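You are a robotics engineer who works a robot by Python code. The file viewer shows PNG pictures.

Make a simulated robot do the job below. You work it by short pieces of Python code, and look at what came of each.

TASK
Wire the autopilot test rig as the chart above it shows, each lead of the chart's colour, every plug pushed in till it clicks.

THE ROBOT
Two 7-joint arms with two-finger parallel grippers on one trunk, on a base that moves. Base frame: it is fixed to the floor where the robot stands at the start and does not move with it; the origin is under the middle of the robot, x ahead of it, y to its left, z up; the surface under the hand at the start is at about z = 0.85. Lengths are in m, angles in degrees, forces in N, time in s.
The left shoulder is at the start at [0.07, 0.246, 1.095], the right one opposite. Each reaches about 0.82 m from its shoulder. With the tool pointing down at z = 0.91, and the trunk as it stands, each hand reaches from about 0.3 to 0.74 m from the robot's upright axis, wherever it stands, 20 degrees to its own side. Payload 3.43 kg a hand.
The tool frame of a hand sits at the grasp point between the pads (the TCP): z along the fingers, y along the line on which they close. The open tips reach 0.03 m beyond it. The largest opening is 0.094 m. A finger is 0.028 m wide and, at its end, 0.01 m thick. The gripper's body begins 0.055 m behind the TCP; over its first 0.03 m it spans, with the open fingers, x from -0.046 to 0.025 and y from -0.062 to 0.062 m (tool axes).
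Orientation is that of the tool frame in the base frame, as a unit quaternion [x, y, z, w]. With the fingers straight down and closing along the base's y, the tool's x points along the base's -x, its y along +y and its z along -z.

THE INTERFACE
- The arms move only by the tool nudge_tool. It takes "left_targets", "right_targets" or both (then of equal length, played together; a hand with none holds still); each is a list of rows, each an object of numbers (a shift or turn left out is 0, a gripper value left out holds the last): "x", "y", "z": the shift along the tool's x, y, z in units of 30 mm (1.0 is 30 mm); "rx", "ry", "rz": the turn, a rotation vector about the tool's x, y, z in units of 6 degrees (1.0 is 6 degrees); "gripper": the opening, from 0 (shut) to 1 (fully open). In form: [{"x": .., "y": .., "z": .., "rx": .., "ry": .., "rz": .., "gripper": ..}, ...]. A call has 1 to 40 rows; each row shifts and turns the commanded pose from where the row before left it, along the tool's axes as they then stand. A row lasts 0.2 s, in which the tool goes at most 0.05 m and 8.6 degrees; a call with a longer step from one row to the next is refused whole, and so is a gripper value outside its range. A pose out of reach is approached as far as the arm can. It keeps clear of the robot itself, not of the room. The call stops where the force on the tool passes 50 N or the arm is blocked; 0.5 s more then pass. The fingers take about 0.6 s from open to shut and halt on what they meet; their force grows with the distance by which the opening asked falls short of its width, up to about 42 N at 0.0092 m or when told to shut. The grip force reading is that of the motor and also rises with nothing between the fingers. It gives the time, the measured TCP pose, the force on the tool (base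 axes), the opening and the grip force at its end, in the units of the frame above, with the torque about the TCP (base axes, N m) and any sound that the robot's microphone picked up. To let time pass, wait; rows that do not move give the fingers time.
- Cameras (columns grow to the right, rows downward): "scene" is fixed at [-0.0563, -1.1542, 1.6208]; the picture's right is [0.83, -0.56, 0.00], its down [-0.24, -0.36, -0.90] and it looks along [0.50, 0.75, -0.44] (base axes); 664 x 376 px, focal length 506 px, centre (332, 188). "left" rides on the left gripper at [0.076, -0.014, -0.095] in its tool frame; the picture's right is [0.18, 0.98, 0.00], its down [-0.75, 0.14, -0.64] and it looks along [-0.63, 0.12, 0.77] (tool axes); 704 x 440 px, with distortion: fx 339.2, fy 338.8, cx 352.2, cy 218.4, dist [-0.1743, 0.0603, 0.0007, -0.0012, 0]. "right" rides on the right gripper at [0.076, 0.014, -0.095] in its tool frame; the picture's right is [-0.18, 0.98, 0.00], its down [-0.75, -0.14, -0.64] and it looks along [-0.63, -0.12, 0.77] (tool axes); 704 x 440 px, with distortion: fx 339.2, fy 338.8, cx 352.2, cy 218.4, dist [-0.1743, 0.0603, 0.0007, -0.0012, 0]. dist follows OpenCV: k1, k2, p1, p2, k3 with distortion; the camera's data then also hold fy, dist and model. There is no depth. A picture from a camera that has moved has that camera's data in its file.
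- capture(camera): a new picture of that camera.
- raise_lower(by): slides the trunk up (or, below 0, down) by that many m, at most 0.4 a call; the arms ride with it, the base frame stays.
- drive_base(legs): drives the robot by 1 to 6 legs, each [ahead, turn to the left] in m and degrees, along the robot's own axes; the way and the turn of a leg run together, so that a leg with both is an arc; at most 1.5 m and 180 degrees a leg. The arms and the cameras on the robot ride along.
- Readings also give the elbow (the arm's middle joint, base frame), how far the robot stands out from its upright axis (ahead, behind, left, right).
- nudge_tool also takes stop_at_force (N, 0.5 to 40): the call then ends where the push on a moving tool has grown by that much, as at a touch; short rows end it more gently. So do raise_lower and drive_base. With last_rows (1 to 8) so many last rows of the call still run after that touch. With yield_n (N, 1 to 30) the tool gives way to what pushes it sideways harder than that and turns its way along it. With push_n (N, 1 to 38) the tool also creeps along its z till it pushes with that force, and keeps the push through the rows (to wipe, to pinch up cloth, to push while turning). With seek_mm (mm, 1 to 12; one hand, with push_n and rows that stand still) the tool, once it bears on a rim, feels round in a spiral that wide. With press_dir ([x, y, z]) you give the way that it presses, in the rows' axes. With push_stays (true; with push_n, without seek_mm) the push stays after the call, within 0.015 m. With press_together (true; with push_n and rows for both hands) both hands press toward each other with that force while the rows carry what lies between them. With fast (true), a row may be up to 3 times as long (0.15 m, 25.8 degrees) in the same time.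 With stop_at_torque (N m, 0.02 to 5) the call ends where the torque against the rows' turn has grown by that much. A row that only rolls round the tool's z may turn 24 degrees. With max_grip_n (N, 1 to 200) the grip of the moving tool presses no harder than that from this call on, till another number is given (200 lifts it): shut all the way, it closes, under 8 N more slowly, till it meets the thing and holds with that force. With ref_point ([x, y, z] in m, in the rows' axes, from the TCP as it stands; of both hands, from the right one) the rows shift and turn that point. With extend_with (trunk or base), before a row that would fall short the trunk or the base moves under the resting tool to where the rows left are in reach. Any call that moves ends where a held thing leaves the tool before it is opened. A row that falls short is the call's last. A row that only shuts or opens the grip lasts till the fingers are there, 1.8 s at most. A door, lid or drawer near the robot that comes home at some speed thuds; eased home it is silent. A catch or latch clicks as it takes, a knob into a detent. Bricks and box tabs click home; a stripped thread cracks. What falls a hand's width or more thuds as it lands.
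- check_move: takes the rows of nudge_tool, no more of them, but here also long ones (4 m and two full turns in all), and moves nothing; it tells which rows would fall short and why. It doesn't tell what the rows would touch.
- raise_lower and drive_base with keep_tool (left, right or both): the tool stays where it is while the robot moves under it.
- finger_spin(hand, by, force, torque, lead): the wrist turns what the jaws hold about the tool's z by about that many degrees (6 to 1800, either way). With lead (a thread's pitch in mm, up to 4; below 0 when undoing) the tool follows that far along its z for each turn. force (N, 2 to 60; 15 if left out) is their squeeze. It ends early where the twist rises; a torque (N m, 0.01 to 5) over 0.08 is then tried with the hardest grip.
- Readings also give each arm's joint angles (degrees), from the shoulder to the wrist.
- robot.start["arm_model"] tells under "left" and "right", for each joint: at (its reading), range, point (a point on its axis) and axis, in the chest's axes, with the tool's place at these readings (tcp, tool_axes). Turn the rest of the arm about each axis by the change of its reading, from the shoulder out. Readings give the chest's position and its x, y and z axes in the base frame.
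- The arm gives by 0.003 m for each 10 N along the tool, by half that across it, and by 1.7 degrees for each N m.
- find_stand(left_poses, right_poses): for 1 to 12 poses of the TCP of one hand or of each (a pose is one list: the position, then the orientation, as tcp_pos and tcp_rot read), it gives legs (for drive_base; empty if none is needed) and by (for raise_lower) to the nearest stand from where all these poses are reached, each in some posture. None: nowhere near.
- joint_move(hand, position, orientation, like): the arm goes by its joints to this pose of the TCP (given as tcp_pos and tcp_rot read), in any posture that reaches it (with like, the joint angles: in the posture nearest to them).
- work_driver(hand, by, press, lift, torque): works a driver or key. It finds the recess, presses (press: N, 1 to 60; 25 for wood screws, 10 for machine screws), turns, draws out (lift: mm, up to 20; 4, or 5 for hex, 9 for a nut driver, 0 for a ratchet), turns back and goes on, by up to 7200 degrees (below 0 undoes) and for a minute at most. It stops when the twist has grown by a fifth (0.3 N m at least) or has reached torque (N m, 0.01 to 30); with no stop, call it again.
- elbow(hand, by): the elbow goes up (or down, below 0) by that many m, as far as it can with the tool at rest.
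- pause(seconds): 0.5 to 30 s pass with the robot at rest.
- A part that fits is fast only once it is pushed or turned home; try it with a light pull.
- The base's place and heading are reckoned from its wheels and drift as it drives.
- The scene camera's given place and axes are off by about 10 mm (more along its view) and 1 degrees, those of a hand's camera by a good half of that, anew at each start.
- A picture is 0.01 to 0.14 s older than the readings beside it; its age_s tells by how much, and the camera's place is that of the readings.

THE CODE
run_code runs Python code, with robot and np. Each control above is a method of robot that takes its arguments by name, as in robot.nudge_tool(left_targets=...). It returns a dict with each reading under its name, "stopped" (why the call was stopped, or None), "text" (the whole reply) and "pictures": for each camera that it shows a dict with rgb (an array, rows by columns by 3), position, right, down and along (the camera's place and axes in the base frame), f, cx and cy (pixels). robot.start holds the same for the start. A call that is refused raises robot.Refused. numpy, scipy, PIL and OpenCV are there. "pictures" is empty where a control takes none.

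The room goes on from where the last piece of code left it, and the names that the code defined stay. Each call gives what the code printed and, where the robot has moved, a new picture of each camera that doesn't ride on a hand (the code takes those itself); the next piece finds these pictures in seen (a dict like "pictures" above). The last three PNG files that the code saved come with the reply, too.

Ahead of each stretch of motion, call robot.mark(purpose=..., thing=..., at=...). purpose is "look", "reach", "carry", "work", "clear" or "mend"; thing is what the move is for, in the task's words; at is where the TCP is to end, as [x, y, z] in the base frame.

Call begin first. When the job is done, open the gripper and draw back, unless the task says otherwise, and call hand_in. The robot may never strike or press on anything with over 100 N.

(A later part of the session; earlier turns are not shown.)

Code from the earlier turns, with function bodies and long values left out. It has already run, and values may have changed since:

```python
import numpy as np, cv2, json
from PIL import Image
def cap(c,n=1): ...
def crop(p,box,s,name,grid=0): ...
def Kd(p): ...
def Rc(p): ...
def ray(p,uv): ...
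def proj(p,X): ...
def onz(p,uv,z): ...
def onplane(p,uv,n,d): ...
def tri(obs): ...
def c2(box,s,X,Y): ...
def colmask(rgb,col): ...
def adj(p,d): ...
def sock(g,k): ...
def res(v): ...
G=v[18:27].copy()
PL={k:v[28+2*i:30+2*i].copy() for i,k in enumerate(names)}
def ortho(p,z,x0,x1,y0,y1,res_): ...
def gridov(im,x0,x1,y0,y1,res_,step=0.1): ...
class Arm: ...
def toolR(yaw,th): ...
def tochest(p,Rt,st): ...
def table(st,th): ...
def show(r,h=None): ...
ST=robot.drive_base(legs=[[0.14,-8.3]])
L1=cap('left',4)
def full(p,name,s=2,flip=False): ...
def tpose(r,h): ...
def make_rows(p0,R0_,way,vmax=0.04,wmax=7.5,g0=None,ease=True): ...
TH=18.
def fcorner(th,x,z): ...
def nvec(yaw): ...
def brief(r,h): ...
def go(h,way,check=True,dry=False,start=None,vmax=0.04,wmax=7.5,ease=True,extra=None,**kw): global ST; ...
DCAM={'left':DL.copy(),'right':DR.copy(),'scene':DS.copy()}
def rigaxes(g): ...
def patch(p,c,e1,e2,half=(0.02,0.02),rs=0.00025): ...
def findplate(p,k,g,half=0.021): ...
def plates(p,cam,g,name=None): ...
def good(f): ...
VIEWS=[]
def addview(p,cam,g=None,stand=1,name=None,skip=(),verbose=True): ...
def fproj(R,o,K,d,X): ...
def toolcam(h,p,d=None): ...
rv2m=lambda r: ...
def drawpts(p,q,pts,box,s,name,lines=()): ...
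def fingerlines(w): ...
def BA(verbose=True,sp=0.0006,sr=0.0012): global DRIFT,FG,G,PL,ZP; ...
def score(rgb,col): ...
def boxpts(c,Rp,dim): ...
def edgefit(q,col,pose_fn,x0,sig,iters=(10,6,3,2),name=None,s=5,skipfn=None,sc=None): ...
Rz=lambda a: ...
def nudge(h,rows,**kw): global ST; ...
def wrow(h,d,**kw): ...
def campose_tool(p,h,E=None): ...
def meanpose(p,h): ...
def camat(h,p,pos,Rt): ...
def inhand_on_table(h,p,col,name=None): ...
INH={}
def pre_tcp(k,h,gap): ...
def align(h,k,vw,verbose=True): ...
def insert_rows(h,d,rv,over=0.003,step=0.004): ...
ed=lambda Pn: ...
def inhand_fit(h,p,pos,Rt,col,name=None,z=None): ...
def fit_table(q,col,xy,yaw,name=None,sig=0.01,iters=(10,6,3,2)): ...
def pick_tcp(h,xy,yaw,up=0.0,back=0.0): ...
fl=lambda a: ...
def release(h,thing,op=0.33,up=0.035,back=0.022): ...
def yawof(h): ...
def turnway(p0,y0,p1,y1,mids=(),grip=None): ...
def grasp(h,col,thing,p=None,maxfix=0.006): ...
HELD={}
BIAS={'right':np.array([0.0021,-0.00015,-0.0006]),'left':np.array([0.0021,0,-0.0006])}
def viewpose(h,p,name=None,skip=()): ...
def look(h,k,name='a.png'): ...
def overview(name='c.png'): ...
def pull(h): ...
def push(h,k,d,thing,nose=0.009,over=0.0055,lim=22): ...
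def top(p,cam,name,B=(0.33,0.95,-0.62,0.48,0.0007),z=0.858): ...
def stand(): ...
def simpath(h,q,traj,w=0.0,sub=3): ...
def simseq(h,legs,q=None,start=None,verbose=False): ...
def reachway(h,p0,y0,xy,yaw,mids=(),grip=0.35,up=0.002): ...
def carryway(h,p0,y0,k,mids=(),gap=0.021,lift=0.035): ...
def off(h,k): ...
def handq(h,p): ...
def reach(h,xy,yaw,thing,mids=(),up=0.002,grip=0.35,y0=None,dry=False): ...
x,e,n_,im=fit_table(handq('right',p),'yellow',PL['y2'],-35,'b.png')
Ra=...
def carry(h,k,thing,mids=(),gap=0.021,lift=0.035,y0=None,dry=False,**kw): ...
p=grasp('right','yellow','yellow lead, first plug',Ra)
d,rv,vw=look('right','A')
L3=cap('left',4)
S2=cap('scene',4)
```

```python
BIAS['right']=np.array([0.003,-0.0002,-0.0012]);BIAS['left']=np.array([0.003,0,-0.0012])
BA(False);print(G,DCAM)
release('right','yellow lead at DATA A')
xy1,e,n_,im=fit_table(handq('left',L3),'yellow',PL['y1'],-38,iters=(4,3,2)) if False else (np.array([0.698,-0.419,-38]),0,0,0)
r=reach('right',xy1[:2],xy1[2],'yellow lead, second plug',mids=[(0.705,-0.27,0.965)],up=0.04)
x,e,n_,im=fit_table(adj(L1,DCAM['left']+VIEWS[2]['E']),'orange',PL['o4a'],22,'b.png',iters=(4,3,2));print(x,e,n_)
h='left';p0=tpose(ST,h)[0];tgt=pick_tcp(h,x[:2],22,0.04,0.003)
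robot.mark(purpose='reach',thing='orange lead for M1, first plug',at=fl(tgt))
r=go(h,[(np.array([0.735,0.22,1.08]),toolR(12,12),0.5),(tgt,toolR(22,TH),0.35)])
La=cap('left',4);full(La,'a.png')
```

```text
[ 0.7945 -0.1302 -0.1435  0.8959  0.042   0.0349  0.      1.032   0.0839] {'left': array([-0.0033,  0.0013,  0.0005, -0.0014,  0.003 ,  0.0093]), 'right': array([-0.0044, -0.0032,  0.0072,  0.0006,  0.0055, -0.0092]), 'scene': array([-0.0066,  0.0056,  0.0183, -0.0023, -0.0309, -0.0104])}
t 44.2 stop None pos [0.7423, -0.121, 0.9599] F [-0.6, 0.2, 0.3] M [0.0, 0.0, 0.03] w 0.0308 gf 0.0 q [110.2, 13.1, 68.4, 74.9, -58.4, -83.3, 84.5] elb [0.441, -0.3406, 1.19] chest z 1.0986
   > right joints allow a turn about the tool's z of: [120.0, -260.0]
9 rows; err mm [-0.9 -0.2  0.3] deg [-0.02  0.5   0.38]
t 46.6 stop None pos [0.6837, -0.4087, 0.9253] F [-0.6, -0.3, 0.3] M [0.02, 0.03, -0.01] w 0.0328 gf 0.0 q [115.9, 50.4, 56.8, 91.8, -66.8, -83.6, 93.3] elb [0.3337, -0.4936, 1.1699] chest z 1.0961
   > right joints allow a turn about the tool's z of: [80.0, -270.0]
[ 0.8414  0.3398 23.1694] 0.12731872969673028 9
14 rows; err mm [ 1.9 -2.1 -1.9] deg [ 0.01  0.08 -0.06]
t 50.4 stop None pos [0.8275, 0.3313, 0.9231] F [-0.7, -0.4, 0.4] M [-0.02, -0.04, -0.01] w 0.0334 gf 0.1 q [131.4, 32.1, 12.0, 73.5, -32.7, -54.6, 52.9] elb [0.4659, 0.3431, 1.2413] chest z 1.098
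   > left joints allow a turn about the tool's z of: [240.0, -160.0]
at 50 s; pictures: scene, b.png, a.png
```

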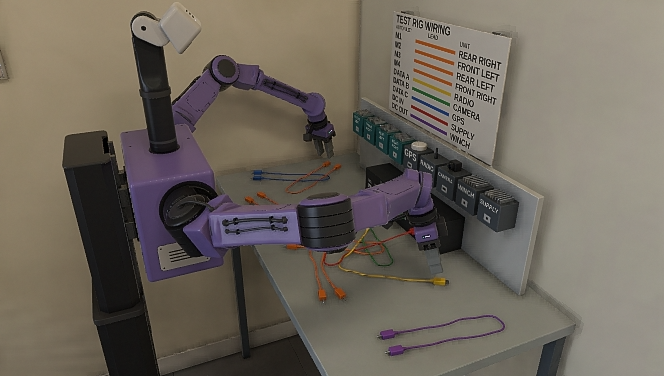

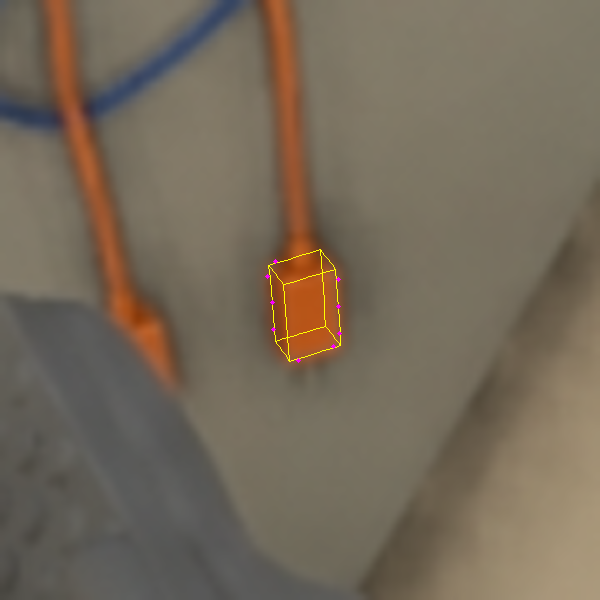

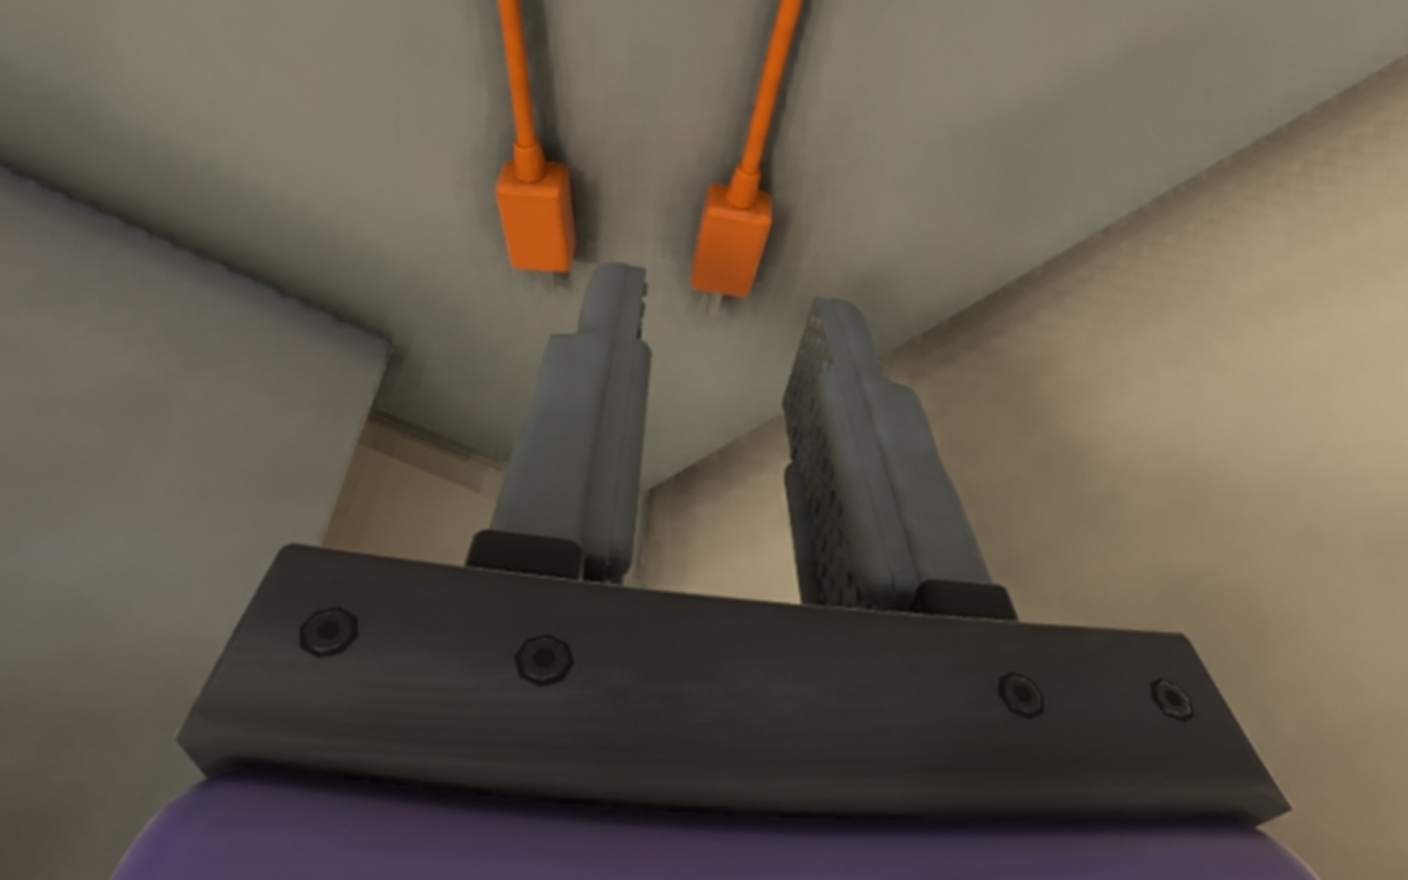

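```python
def descend(h,col,thing,p=None,guess=None,name='b.png'):
    p=cap(h,3) if p is None else p
    pos,Rt=meanpose(p,h);yaw=yawof(h)
    g=(pos+nvec(yaw)*0.017)[:2] if guess is None else guess[:2]
    x,e,n_,im=fit_table(handq(h,p),col,g,yaw if guess is None else guess[2],name)
    print('plug',x,round(e,2),n_)
    if e>0.5 or n_<18:print('poor fit');return None
    robot.mark(purpose='reach',thing=thing,at=fl(pick_tcp(h,x[:2],x[2])))
    return go(h,[(pick_tcp(h,x[:2],x[2],0.016),toolR(x[2],TH)),(pick_tcp(h,x[:2],x[2],0.0003),toolR(x[2],TH))],vmax=0.016)
def grasp(h,col,thing,p=None,maxfix=0.006):
    p=cap(h,3) if p is None else p
    pos,Rt=meanpose(p,h);q=adj(camat(h,p,pos,Rt),DCAM[h]);yaw=yawof(h)
    x,e,n_,im=fit_table(q,col,(pos+nvec(yaw)*0.014)[:2],yaw,sig=0.006)
    tgt=pick_tcp(h,x[:2],yaw);dw=tgt-pos
    print('plug',x,'res',round(e,2),n_,'fix mm',(dw*1000).round(1),'dyaw',round(x[2]-yaw,1))
    Image.fromarray(im).save('b.png')
    if np.linalg.norm(dw[:2])>maxfix or e>0.5 or n_<20 or abs(x[2]-yaw)>7: print('NOT closing');full(p,'a.png');return None
    robot.mark(purpose='reach',thing=thing,at=fl(tgt))
    nudge(h,[wrow(h,dw,gripper=0.28),{'gripper':0.22},{'gripper':0.0}])
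    p=cap(h,4);pos2,Rt=meanpose(p,h)
    loc,rv=inhand_fit(h,p,pos2,Rt,col,'b.png');INH[h]=np.array([loc[0],0,loc[2]]);HELD[h]=dict(p=p,col=col,rv=rv,w=ST[h+'_gripper_width'],lat=loc[1])
    return p
h='left'
if descend(h,'orange','orange lead for M1, first plug',La):
    p=grasp(h,'orange','orange lead for M1, first plug')
    if p is not None:
        r=carry(h,'M1','orange lead, first plug to M1',[(0.765,0.20,0.975),(0.745,0.09,0.95)],gap=0.025,lift=0.045)
        if r:d,rv,vw=look(h,'M1');S2=cap('scene',4);top(S2,'scene','c.png')
```

```text
plug [ 0.8399  0.3392 21.9852] 0.26 45
4 rows; err mm [-1.1  0.1  0.3] deg [ 0.01  0.08 -0.04]
t 51.7 stop None pos [0.8258, 0.334, 0.8856] F [-0.2, 1.5, -0.2] M [0.0, 0.03, 0.04] w 0.0334 gf 0.0 q [127.5, 31.9, 11.1, 73.7, -34.4, -49.2, 52.2] elb [0.4743, 0.3404, 1.2286] chest z 1.098
   > left joints allow a turn about the tool's z of: [240.0, -170.0]
plug [ 0.8398  0.3393 22.8364] res 0.28 47 fix mm [ 1.3  0.3 -1.2] dyaw 0.9
t 52.7 stop None pos [0.8269, 0.3343, 0.8839] F [-0.3, -0.7, -0.5] M [-0.02, -0.02, -0.01] w 0.0149 gf 42.2 q [126.9, 31.8, 11.4, 73.0, -34.1, -49.4, 51.9] elb [0.479, 0.3388, 1.2253] chest z 1.098
   > left joints allow a turn about the tool's z of: [240.0, -170.0]
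in hand (fwd,left,up) mm [ 13.2   0.5 -25. ] rot [ 0.03 -0.17  0.43] L,W [26.7 12.4] res 0.21 33
14 rows; err mm [0.1 0.6 1.1] deg [ 0.1  -0.12  0.23]
t 56.1 stop None pos [0.768, 0.0439, 0.9232] F [-0.4, 1.0, 0.1] M [0.02, 0.02, -0.02] w 0.0149 gf 42.5 q [131.8, 9.9, 27.5, 86.5, -35.4, -47.9, 55.4] elb [0.4806, 0.2284, 1.2747] chest z 1.099
   > left joints allow a turn about the tool's z of: [250.0, -150.0]
plates ['M2', 'M3', 'M4'] rms 0.09 shift mm [ 0.3  0.2 -0.5]
M1 to home: fwd/left/up mm [22.02 -0.07 -0.93] roll,pitch,yaw [ 0.2 -0.1  0.2]
at 56 s; pictures: scene, b.png, a.png, c.png
```

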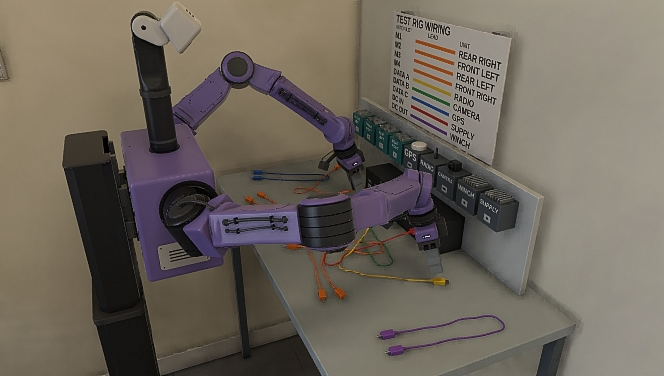

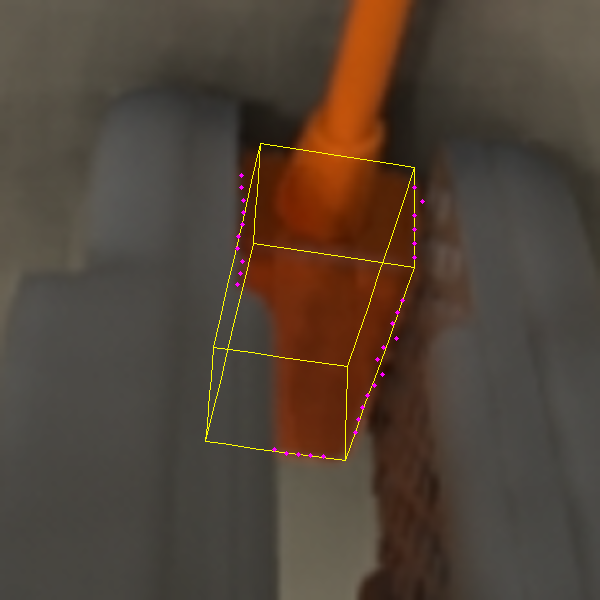

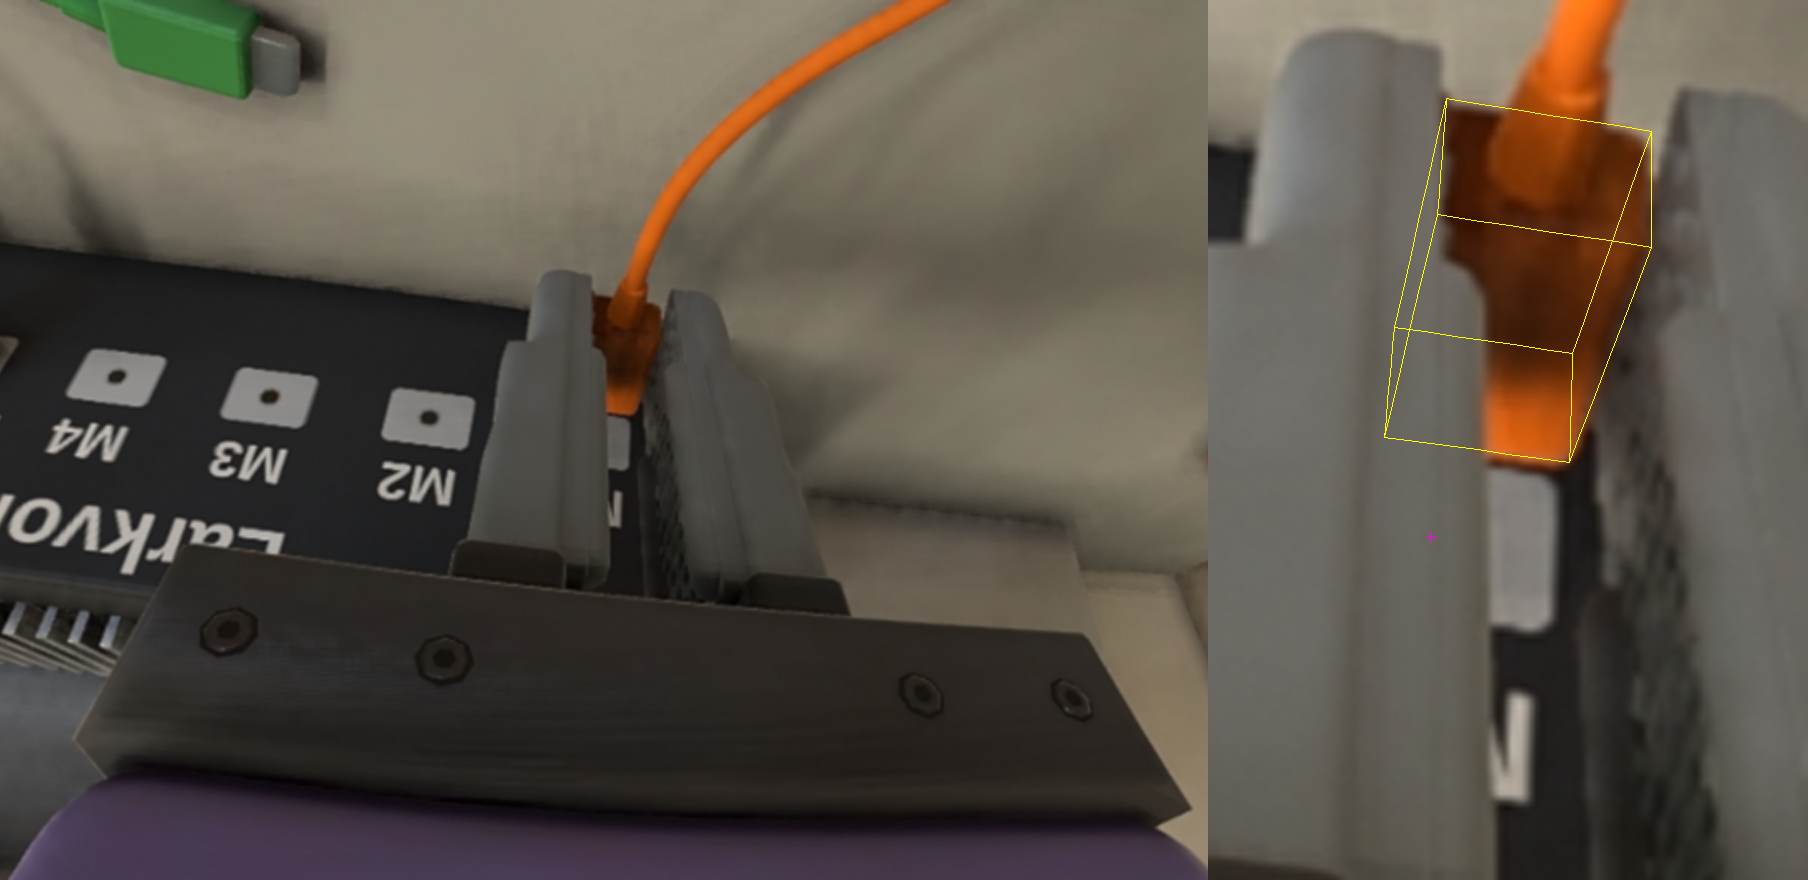

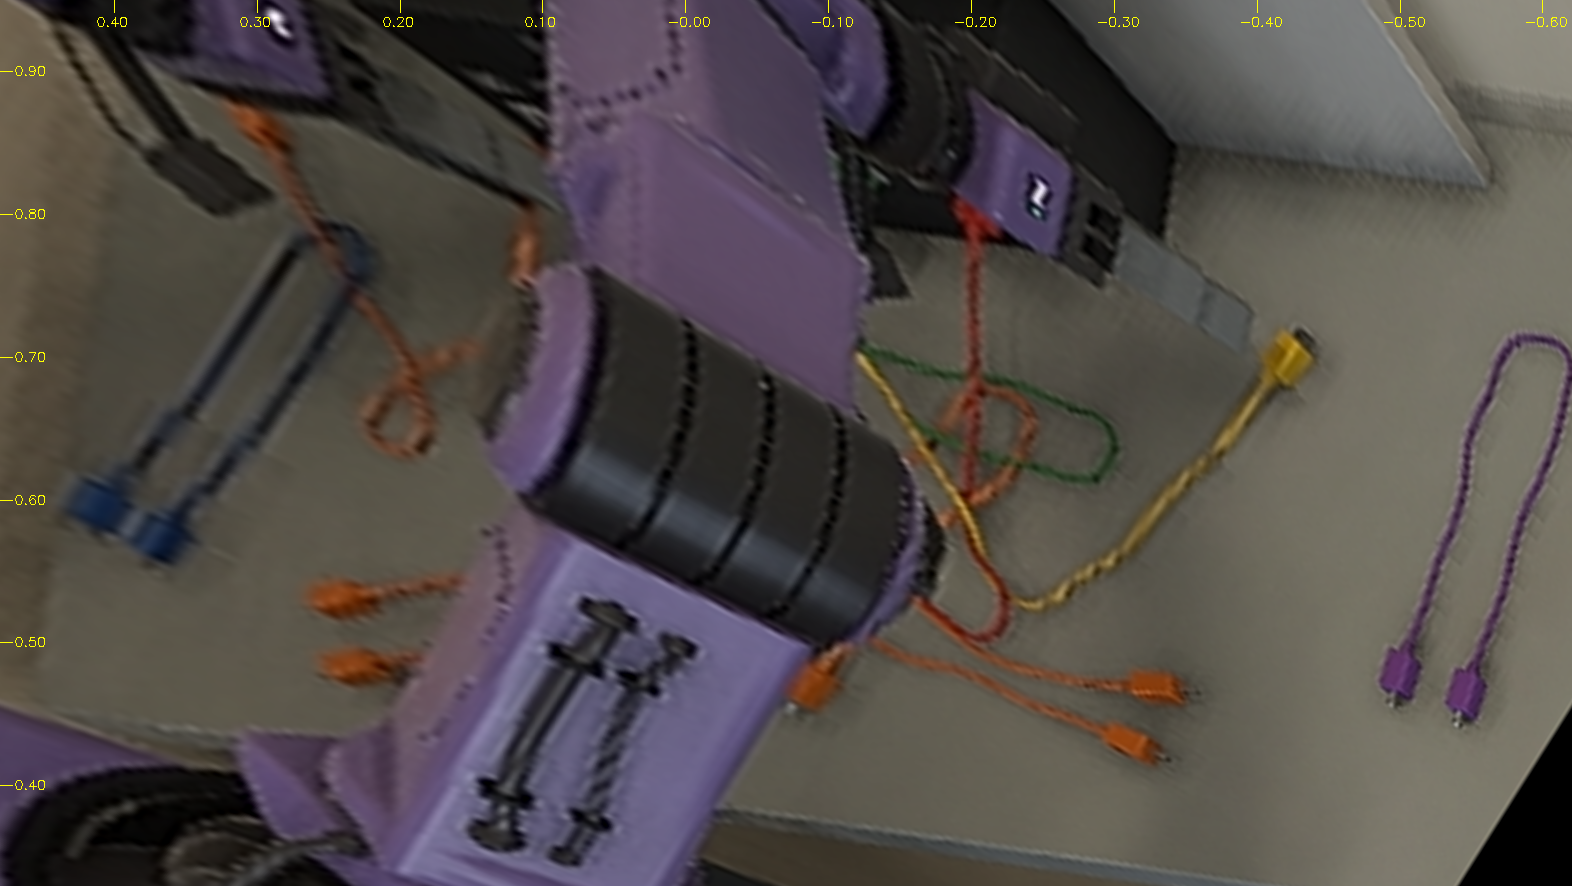

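```python
VIEWS.append(vw);BA(False);print(G,DCAM['left'])
hp=HELD['left']['p']
d,rv,vw=look('left','M1')
ok=push('left','M1',d+[0,0.0002,0],'orange lead, plug into M1',nose=0.013)
d,rv,vw=look('left','M1')
```

```text
[ 0.7944 -0.1303 -0.1437  0.8961  0.042   0.0349  0.      1.0321  0.0839] [-0.0033  0.0013  0.0006 -0.0014  0.0028  0.0098]
plates ['M2', 'M3', 'M4'] rms 0.03 shift mm [ 0.   0.2 -0.2]
M1 to home: fwd/left/up mm [22.23 -0.2  -1.11] roll,pitch,yaw [ 0.17 -0.1   0.22]
t 59.0 stop None pos [0.7891, 0.0402, 0.9213] F [-17.1, 5.7, 0.9] M [0.15, 0.34, 0.1] w 0.0149 gf 41.8 q [126.6, 9.6, 30.1, 77.9, -33.5, -53.3, 53.5] elb [0.4906, 0.2229, 1.2478] chest z 1.0988
   > left joints allow a turn about the tool's z of: [240.0, -150.0]
   > heard: snap
moved mm [21.4 -0.6 -1.9] wanted [22.2 -0.  -1.1]
t 59.9 stop None pos [0.7888, 0.0403, 0.9208] F [1.7, 2.3, -0.9] M [0.09, 0.03, 0.0] w 0.0149 gf 42.0 q [128.0, 9.8, 29.3, 80.0, -34.6, -51.3, 54.1] elb [0.4899, 0.2264, 1.256] chest z 1.0991
   > left joints allow a turn about the tool's z of: [250.0, -150.0]
pull N 1.4 gave mm 0.3
plates ['M2', 'M3', 'M4'] rms 0.04 shift mm [-0.   0.3  1.4]
M1 to home: fwd/left/up mm [ 0.79 -0.15 -0.91] roll,pitch,yaw [ 0.37 -0.29  0.42]
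at 60 s; pictures: scene, a.png
```

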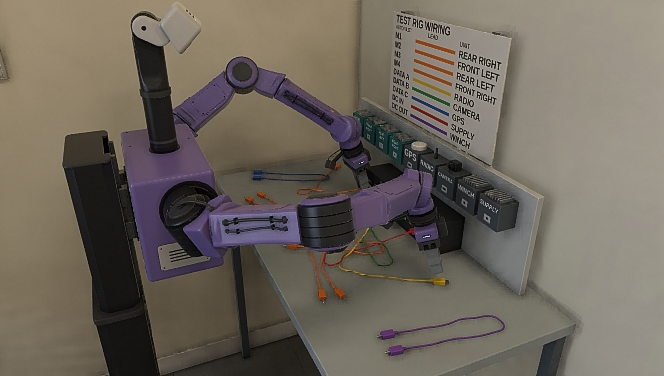

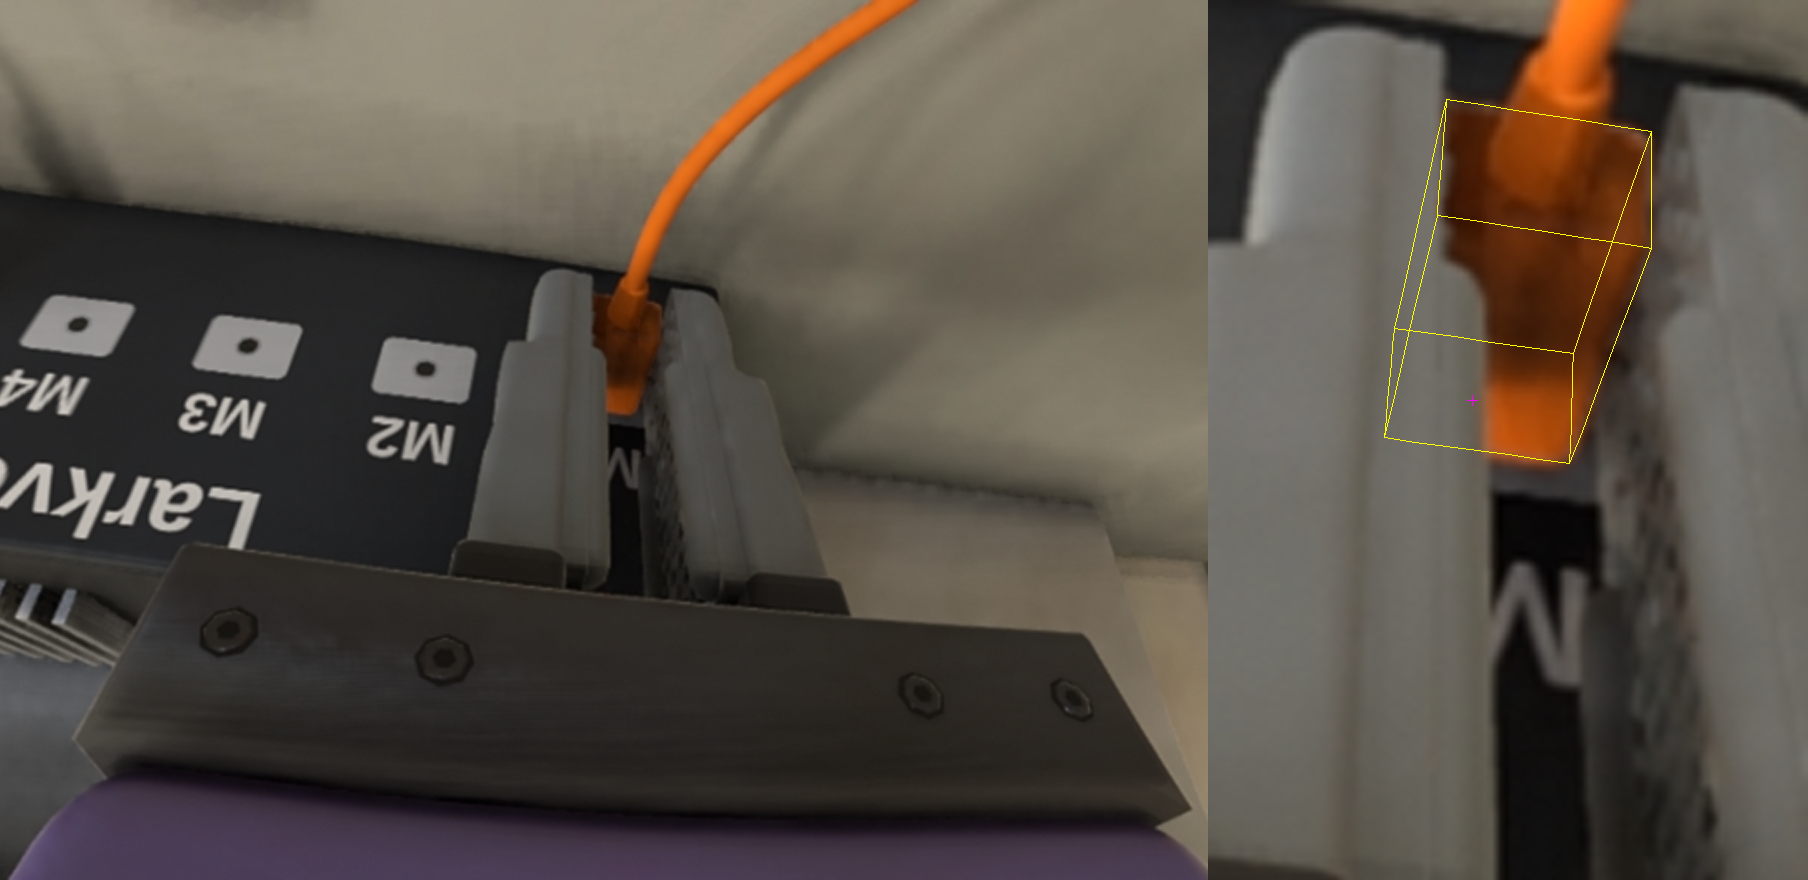

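```python
VIEWS.append(vw);BIAS['left']=np.array([0.0036,-0.0001,-0.0018])
h='left'
release(h,'orange lead at M1')
print(PL['bl1'])
r=reach(h,PL['bl1']+[0,-0.002],147,'blue lead, first plug',mids=[(0.68,0.19,0.975)],up=0.04)
La=cap('left',4);full(La,'a.png');S2=cap('scene',4);top(S2,'scene','c.png')
```

```text
t 61.4 stop None pos [0.7637, 0.0443, 0.9565] F [0.7, -0.5, -0.3] M [0.0, -0.05, 0.02] w 0.0306 gf 0.1 q [135.4, 11.5, 29.3, 87.0, -33.1, -52.6, 55.2] elb [0.465, 0.2367, 1.2846] chest z 1.0985
   > left joints allow a turn about the tool's z of: [250.0, -150.0]
[0.5706 0.3648]
22 rows; err mm [ 0.2 -0.8 -0.8] deg [-0.41  0.01  0.  ]
t 66.2 stop None pos [0.5851, 0.3527, 0.9242] F [0.6, -1.2, -0.2] M [0.0, 0.01, 0.01] w 0.0318 gf 0.0 q [149.6, 1.2, -24.7, 111.1, 14.6, -61.9, 149.9] elb [0.4103, 0.2182, 1.339] chest z 1.098
   > left joints allow a turn about the tool's z of: [360.0, -40.0]
at 66 s; pictures: scene, a.png, c.png
```

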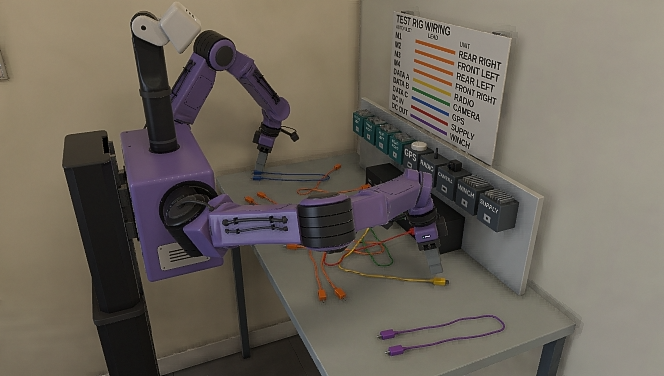

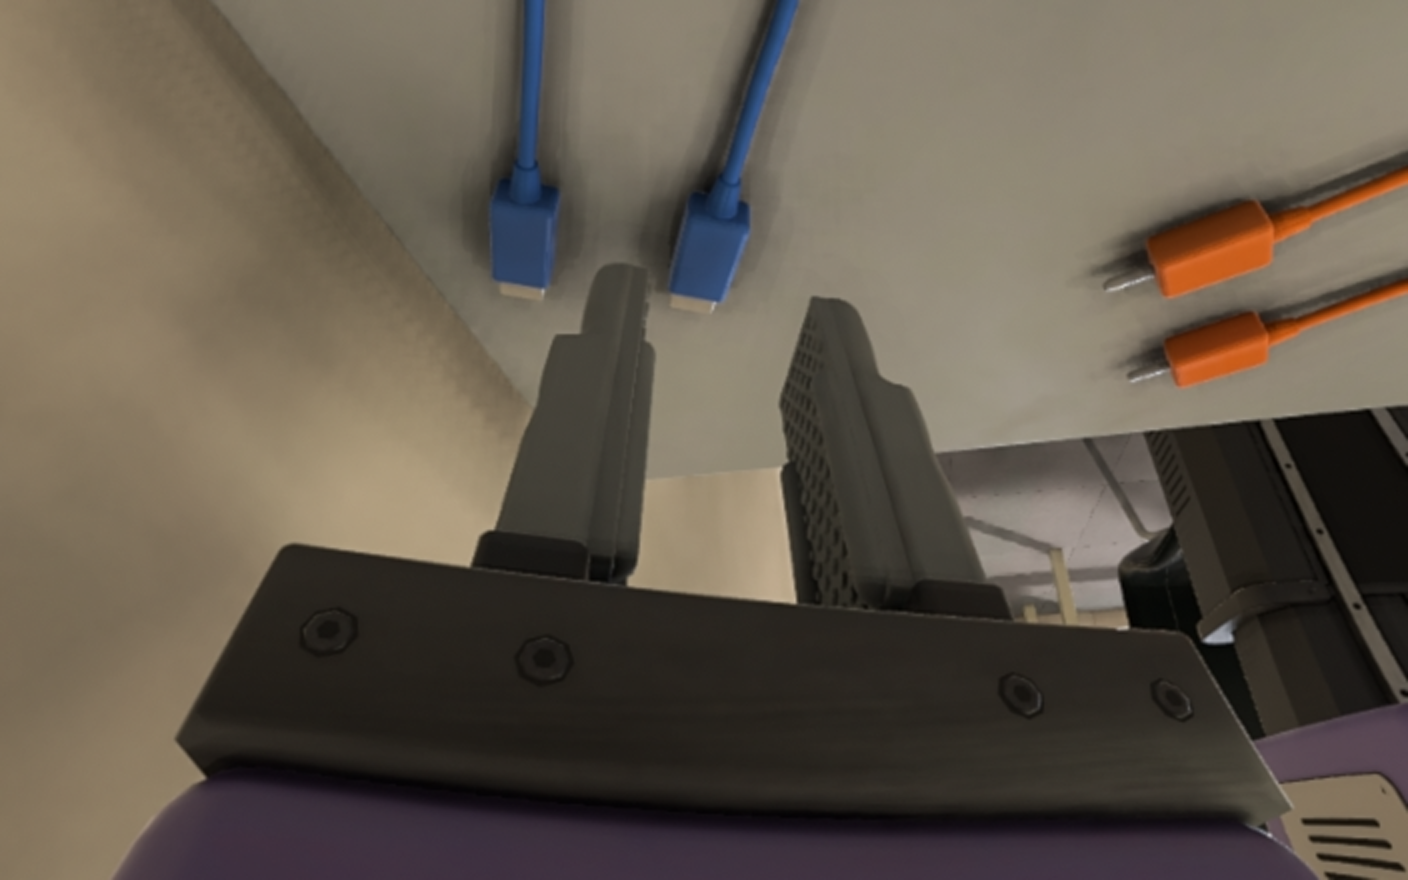

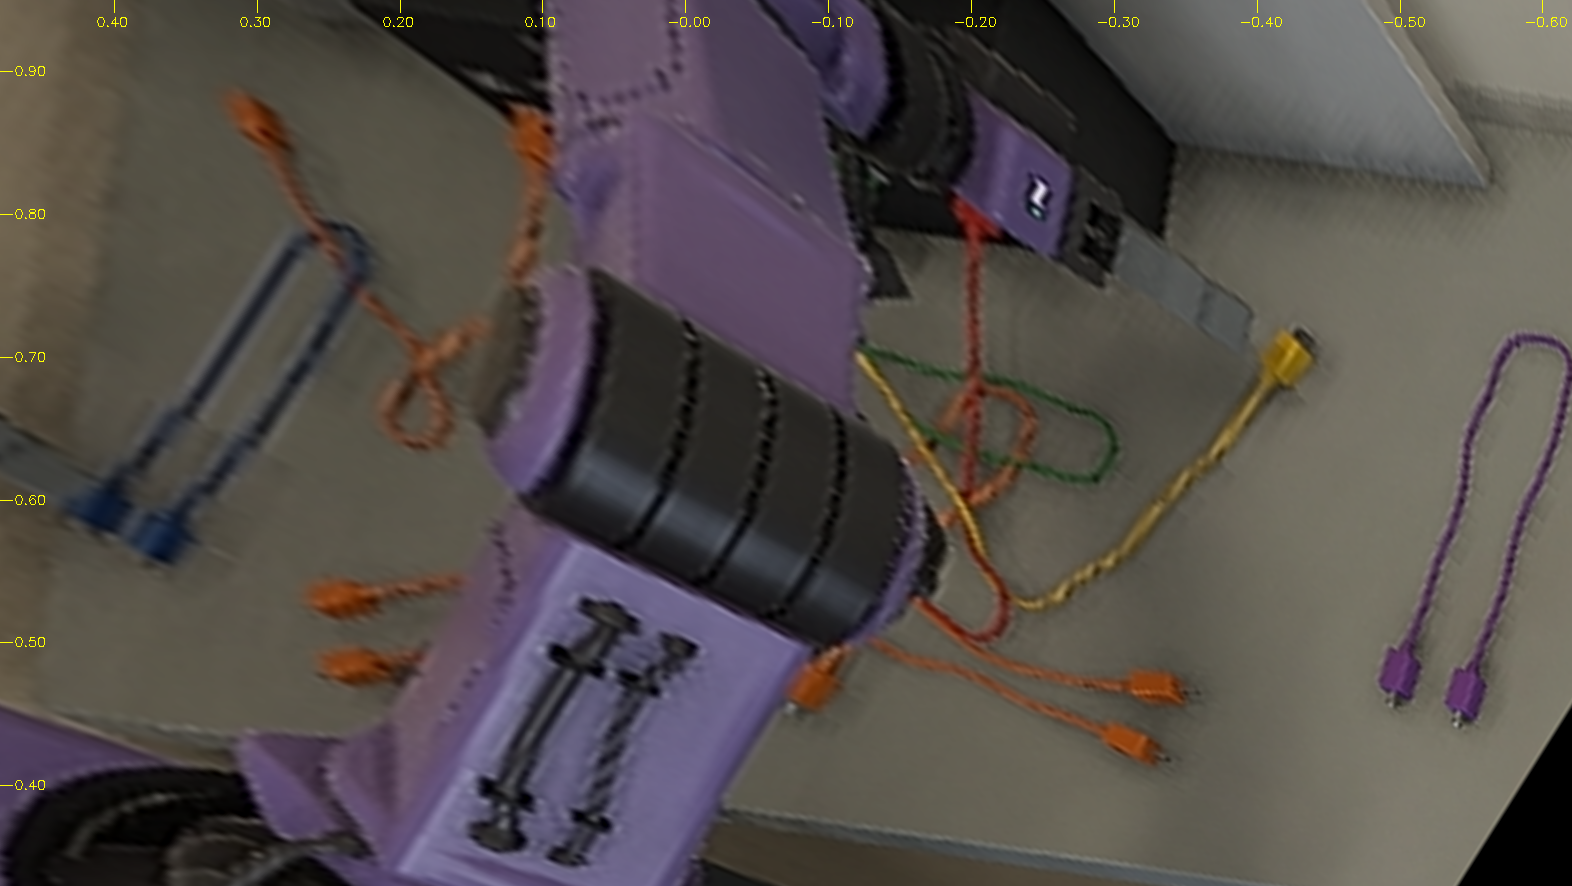

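```python
h='left'
if descend(h,'blue','blue lead, first plug',La):
    p=grasp(h,'blue','blue lead, first plug')
    if p is not None:
        r=carry(h,'C','blue lead, first plug to DATA C',[(0.655,0.25,1.01),(0.70,0.02,1.02),(0.71,-0.17,0.975)],gap=0.021,lift=0.05)
        if r:d,rv,vw=look(h,'C');S2=cap('scene',4);top(S2,'scene','c.png')
```

```text
plug [  0.5707   0.3638 144.833 ] 0.27 43
4 rows; err mm [-0.  -0.8 -1.3] deg [0.04 0.2  0.07]
t 67.4 stop None pos [0.5821, 0.3549, 0.884] F [-0.4, 0.0, -0.8] M [-0.02, 0.0, -0.02] w 0.0318 gf 0.0 q [144.6, 2.1, -24.1, 111.9, 12.3, -54.3, 146.7] elb [0.433, 0.2216, 1.3204] chest z 1.098
   > left joints allow a turn about the tool's z of: [360.0, -50.0]
plug [  0.5736   0.3621 145.6219] res 0.41 49 fix mm [ 2.8 -0.9  0.4] dyaw 0.7
t 68.4 stop None pos [0.5851, 0.3542, 0.8861] F [0.2, 0.2, -0.1] M [-0.01, -0.03, -0.01] w 0.0146 gf 42.3 q [144.3, 2.0, -23.9, 111.2, 12.6, -54.9, 146.9] elb [0.4356, 0.2201, 1.3197] chest z 1.098
   > left joints allow a turn about the tool's z of: [360.0, -50.0]
in hand (fwd,left,up) mm [ 16.4   0.8 -26.3] rot [-0.1   0.16 -0.23] L,W [25.8 12. ] res 0.13 30
25 rows; err mm [-0.8 -0.2 -3.1] deg [ 0.22 -0.24  0.14]
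t 74.1 stop None pos [0.7317, -0.2062, 0.9211] F [0.3, 0.0, 0.3] M [0.01, 0.05, 0.01] w 0.0145 gf 41.4 q [109.0, -20.1, 49.0, 42.8, -35.7, -75.6, 75.9] elb [0.4803, 0.0702, 1.1649] chest z 1.0982
   > left joints allow a turn about the tool's z of: [250.0, -40.0]
plates ['M2', 'M3', 'M4', 'OUT'] rms 0.07 shift mm [ 0.8 -0.1  1. ]
C to home: fwd/left/up mm [17.76 -0.07  1.36] roll,pitch,yaw [ 0.18 -0.17  0.14]
at 74 s; pictures: scene, b.png, a.png, c.png
```

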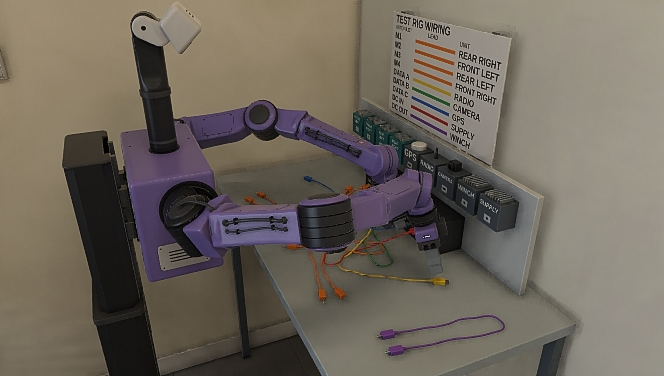

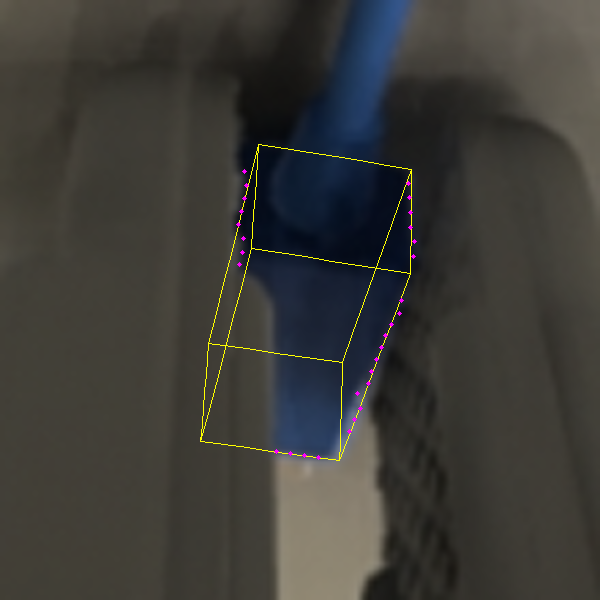

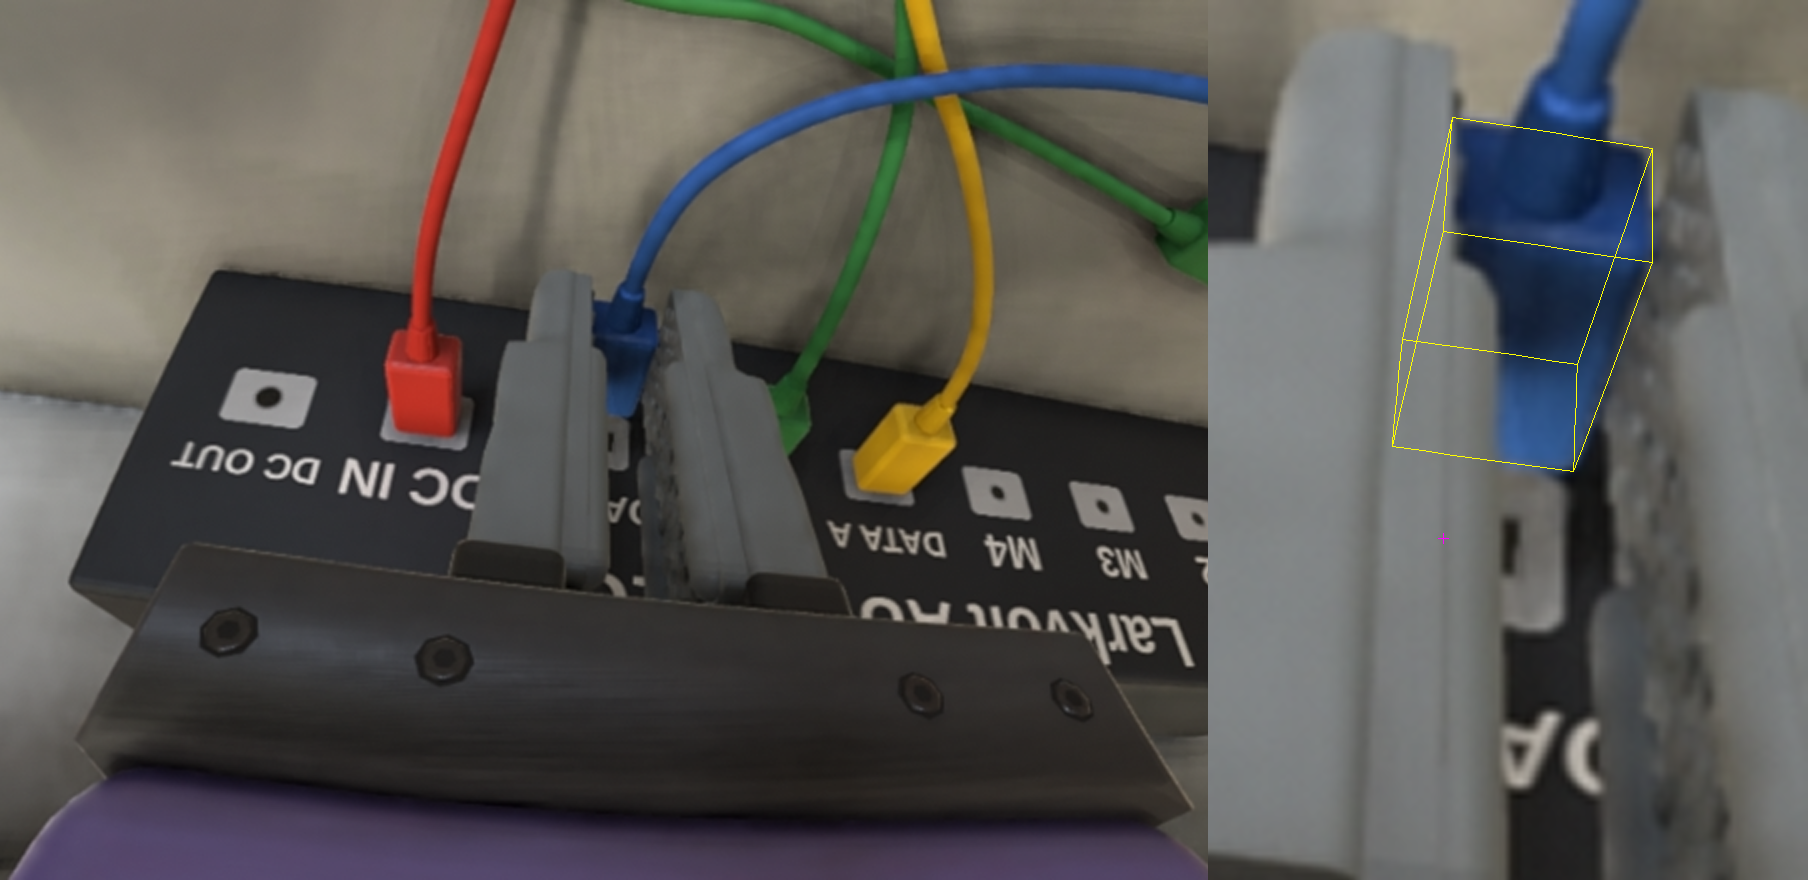

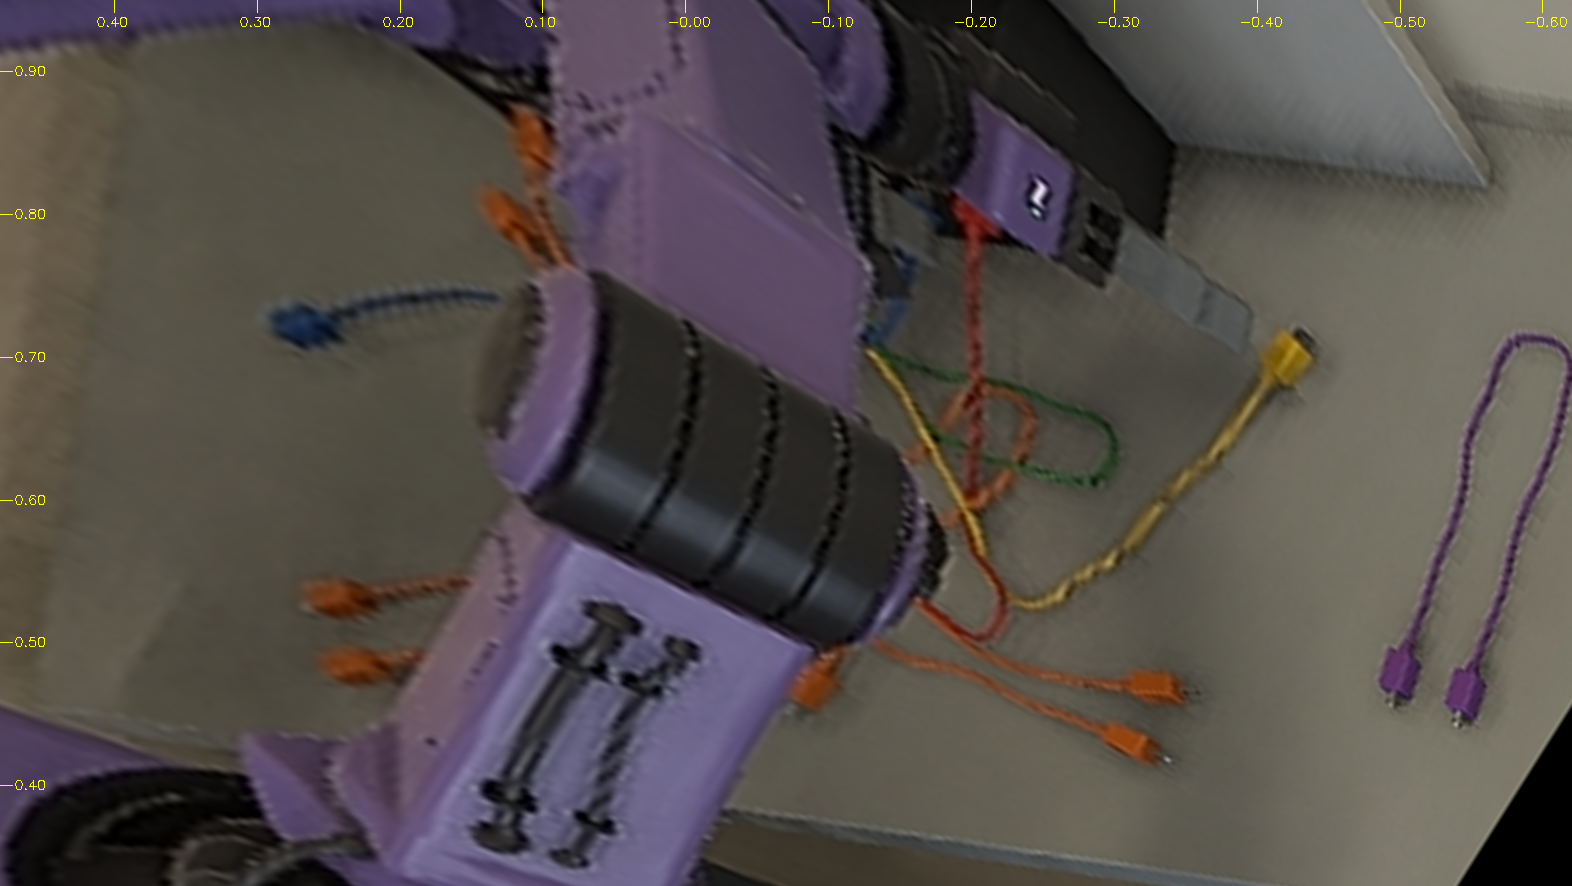

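```python
VIEWS.append(vw)
ok=push('left','C',d+[0,0,0.0002],'blue lead, plug into DATA C')
d,rv,vw=look('left','C')
```

```text
t 77.4 stop None pos [0.7514, -0.2098, 0.9241] F [-10.0, 4.8, -0.6] M [0.11, 0.35, 0.08] w 0.0145 gf 42.2 q [95.1, -22.1, 73.8, 25.7, -58.6, -89.2, 75.0] elb [0.4791, 0.0539, 1.1137] chest z 1.0997
   > left joints allow a turn about the tool's z of: [250.0, -100.0]
   > heard: snap
moved mm [20.  -0.7  3. ] wanted [17.8 -0.1  1.6]
t 78.5 stop None pos [0.751, -0.2097, 0.9236] F [0.9, -1.2, 0.6] M [-0.01, -0.04, -0.04] w 0.0145 gf 42.0 q [96.3, -19.5, 73.1, 31.2, -59.3, -87.9, 77.3] elb [0.4875, 0.0662, 1.1226] chest z 1.0993
   > left joints allow a turn about the tool's z of: [250.0, -100.0]
pull N 1.1 gave mm 0.4
plates ['M2', 'M3', 'M4', 'OUT'] rms 0.07 shift mm [-0.4  0.5  0.1]
C to home: fwd/left/up mm [-0.81  0.3   0.13] roll,pitch,yaw [ 0.13 -0.24  0.15]
at 78 s; pictures: scene, a.png
```

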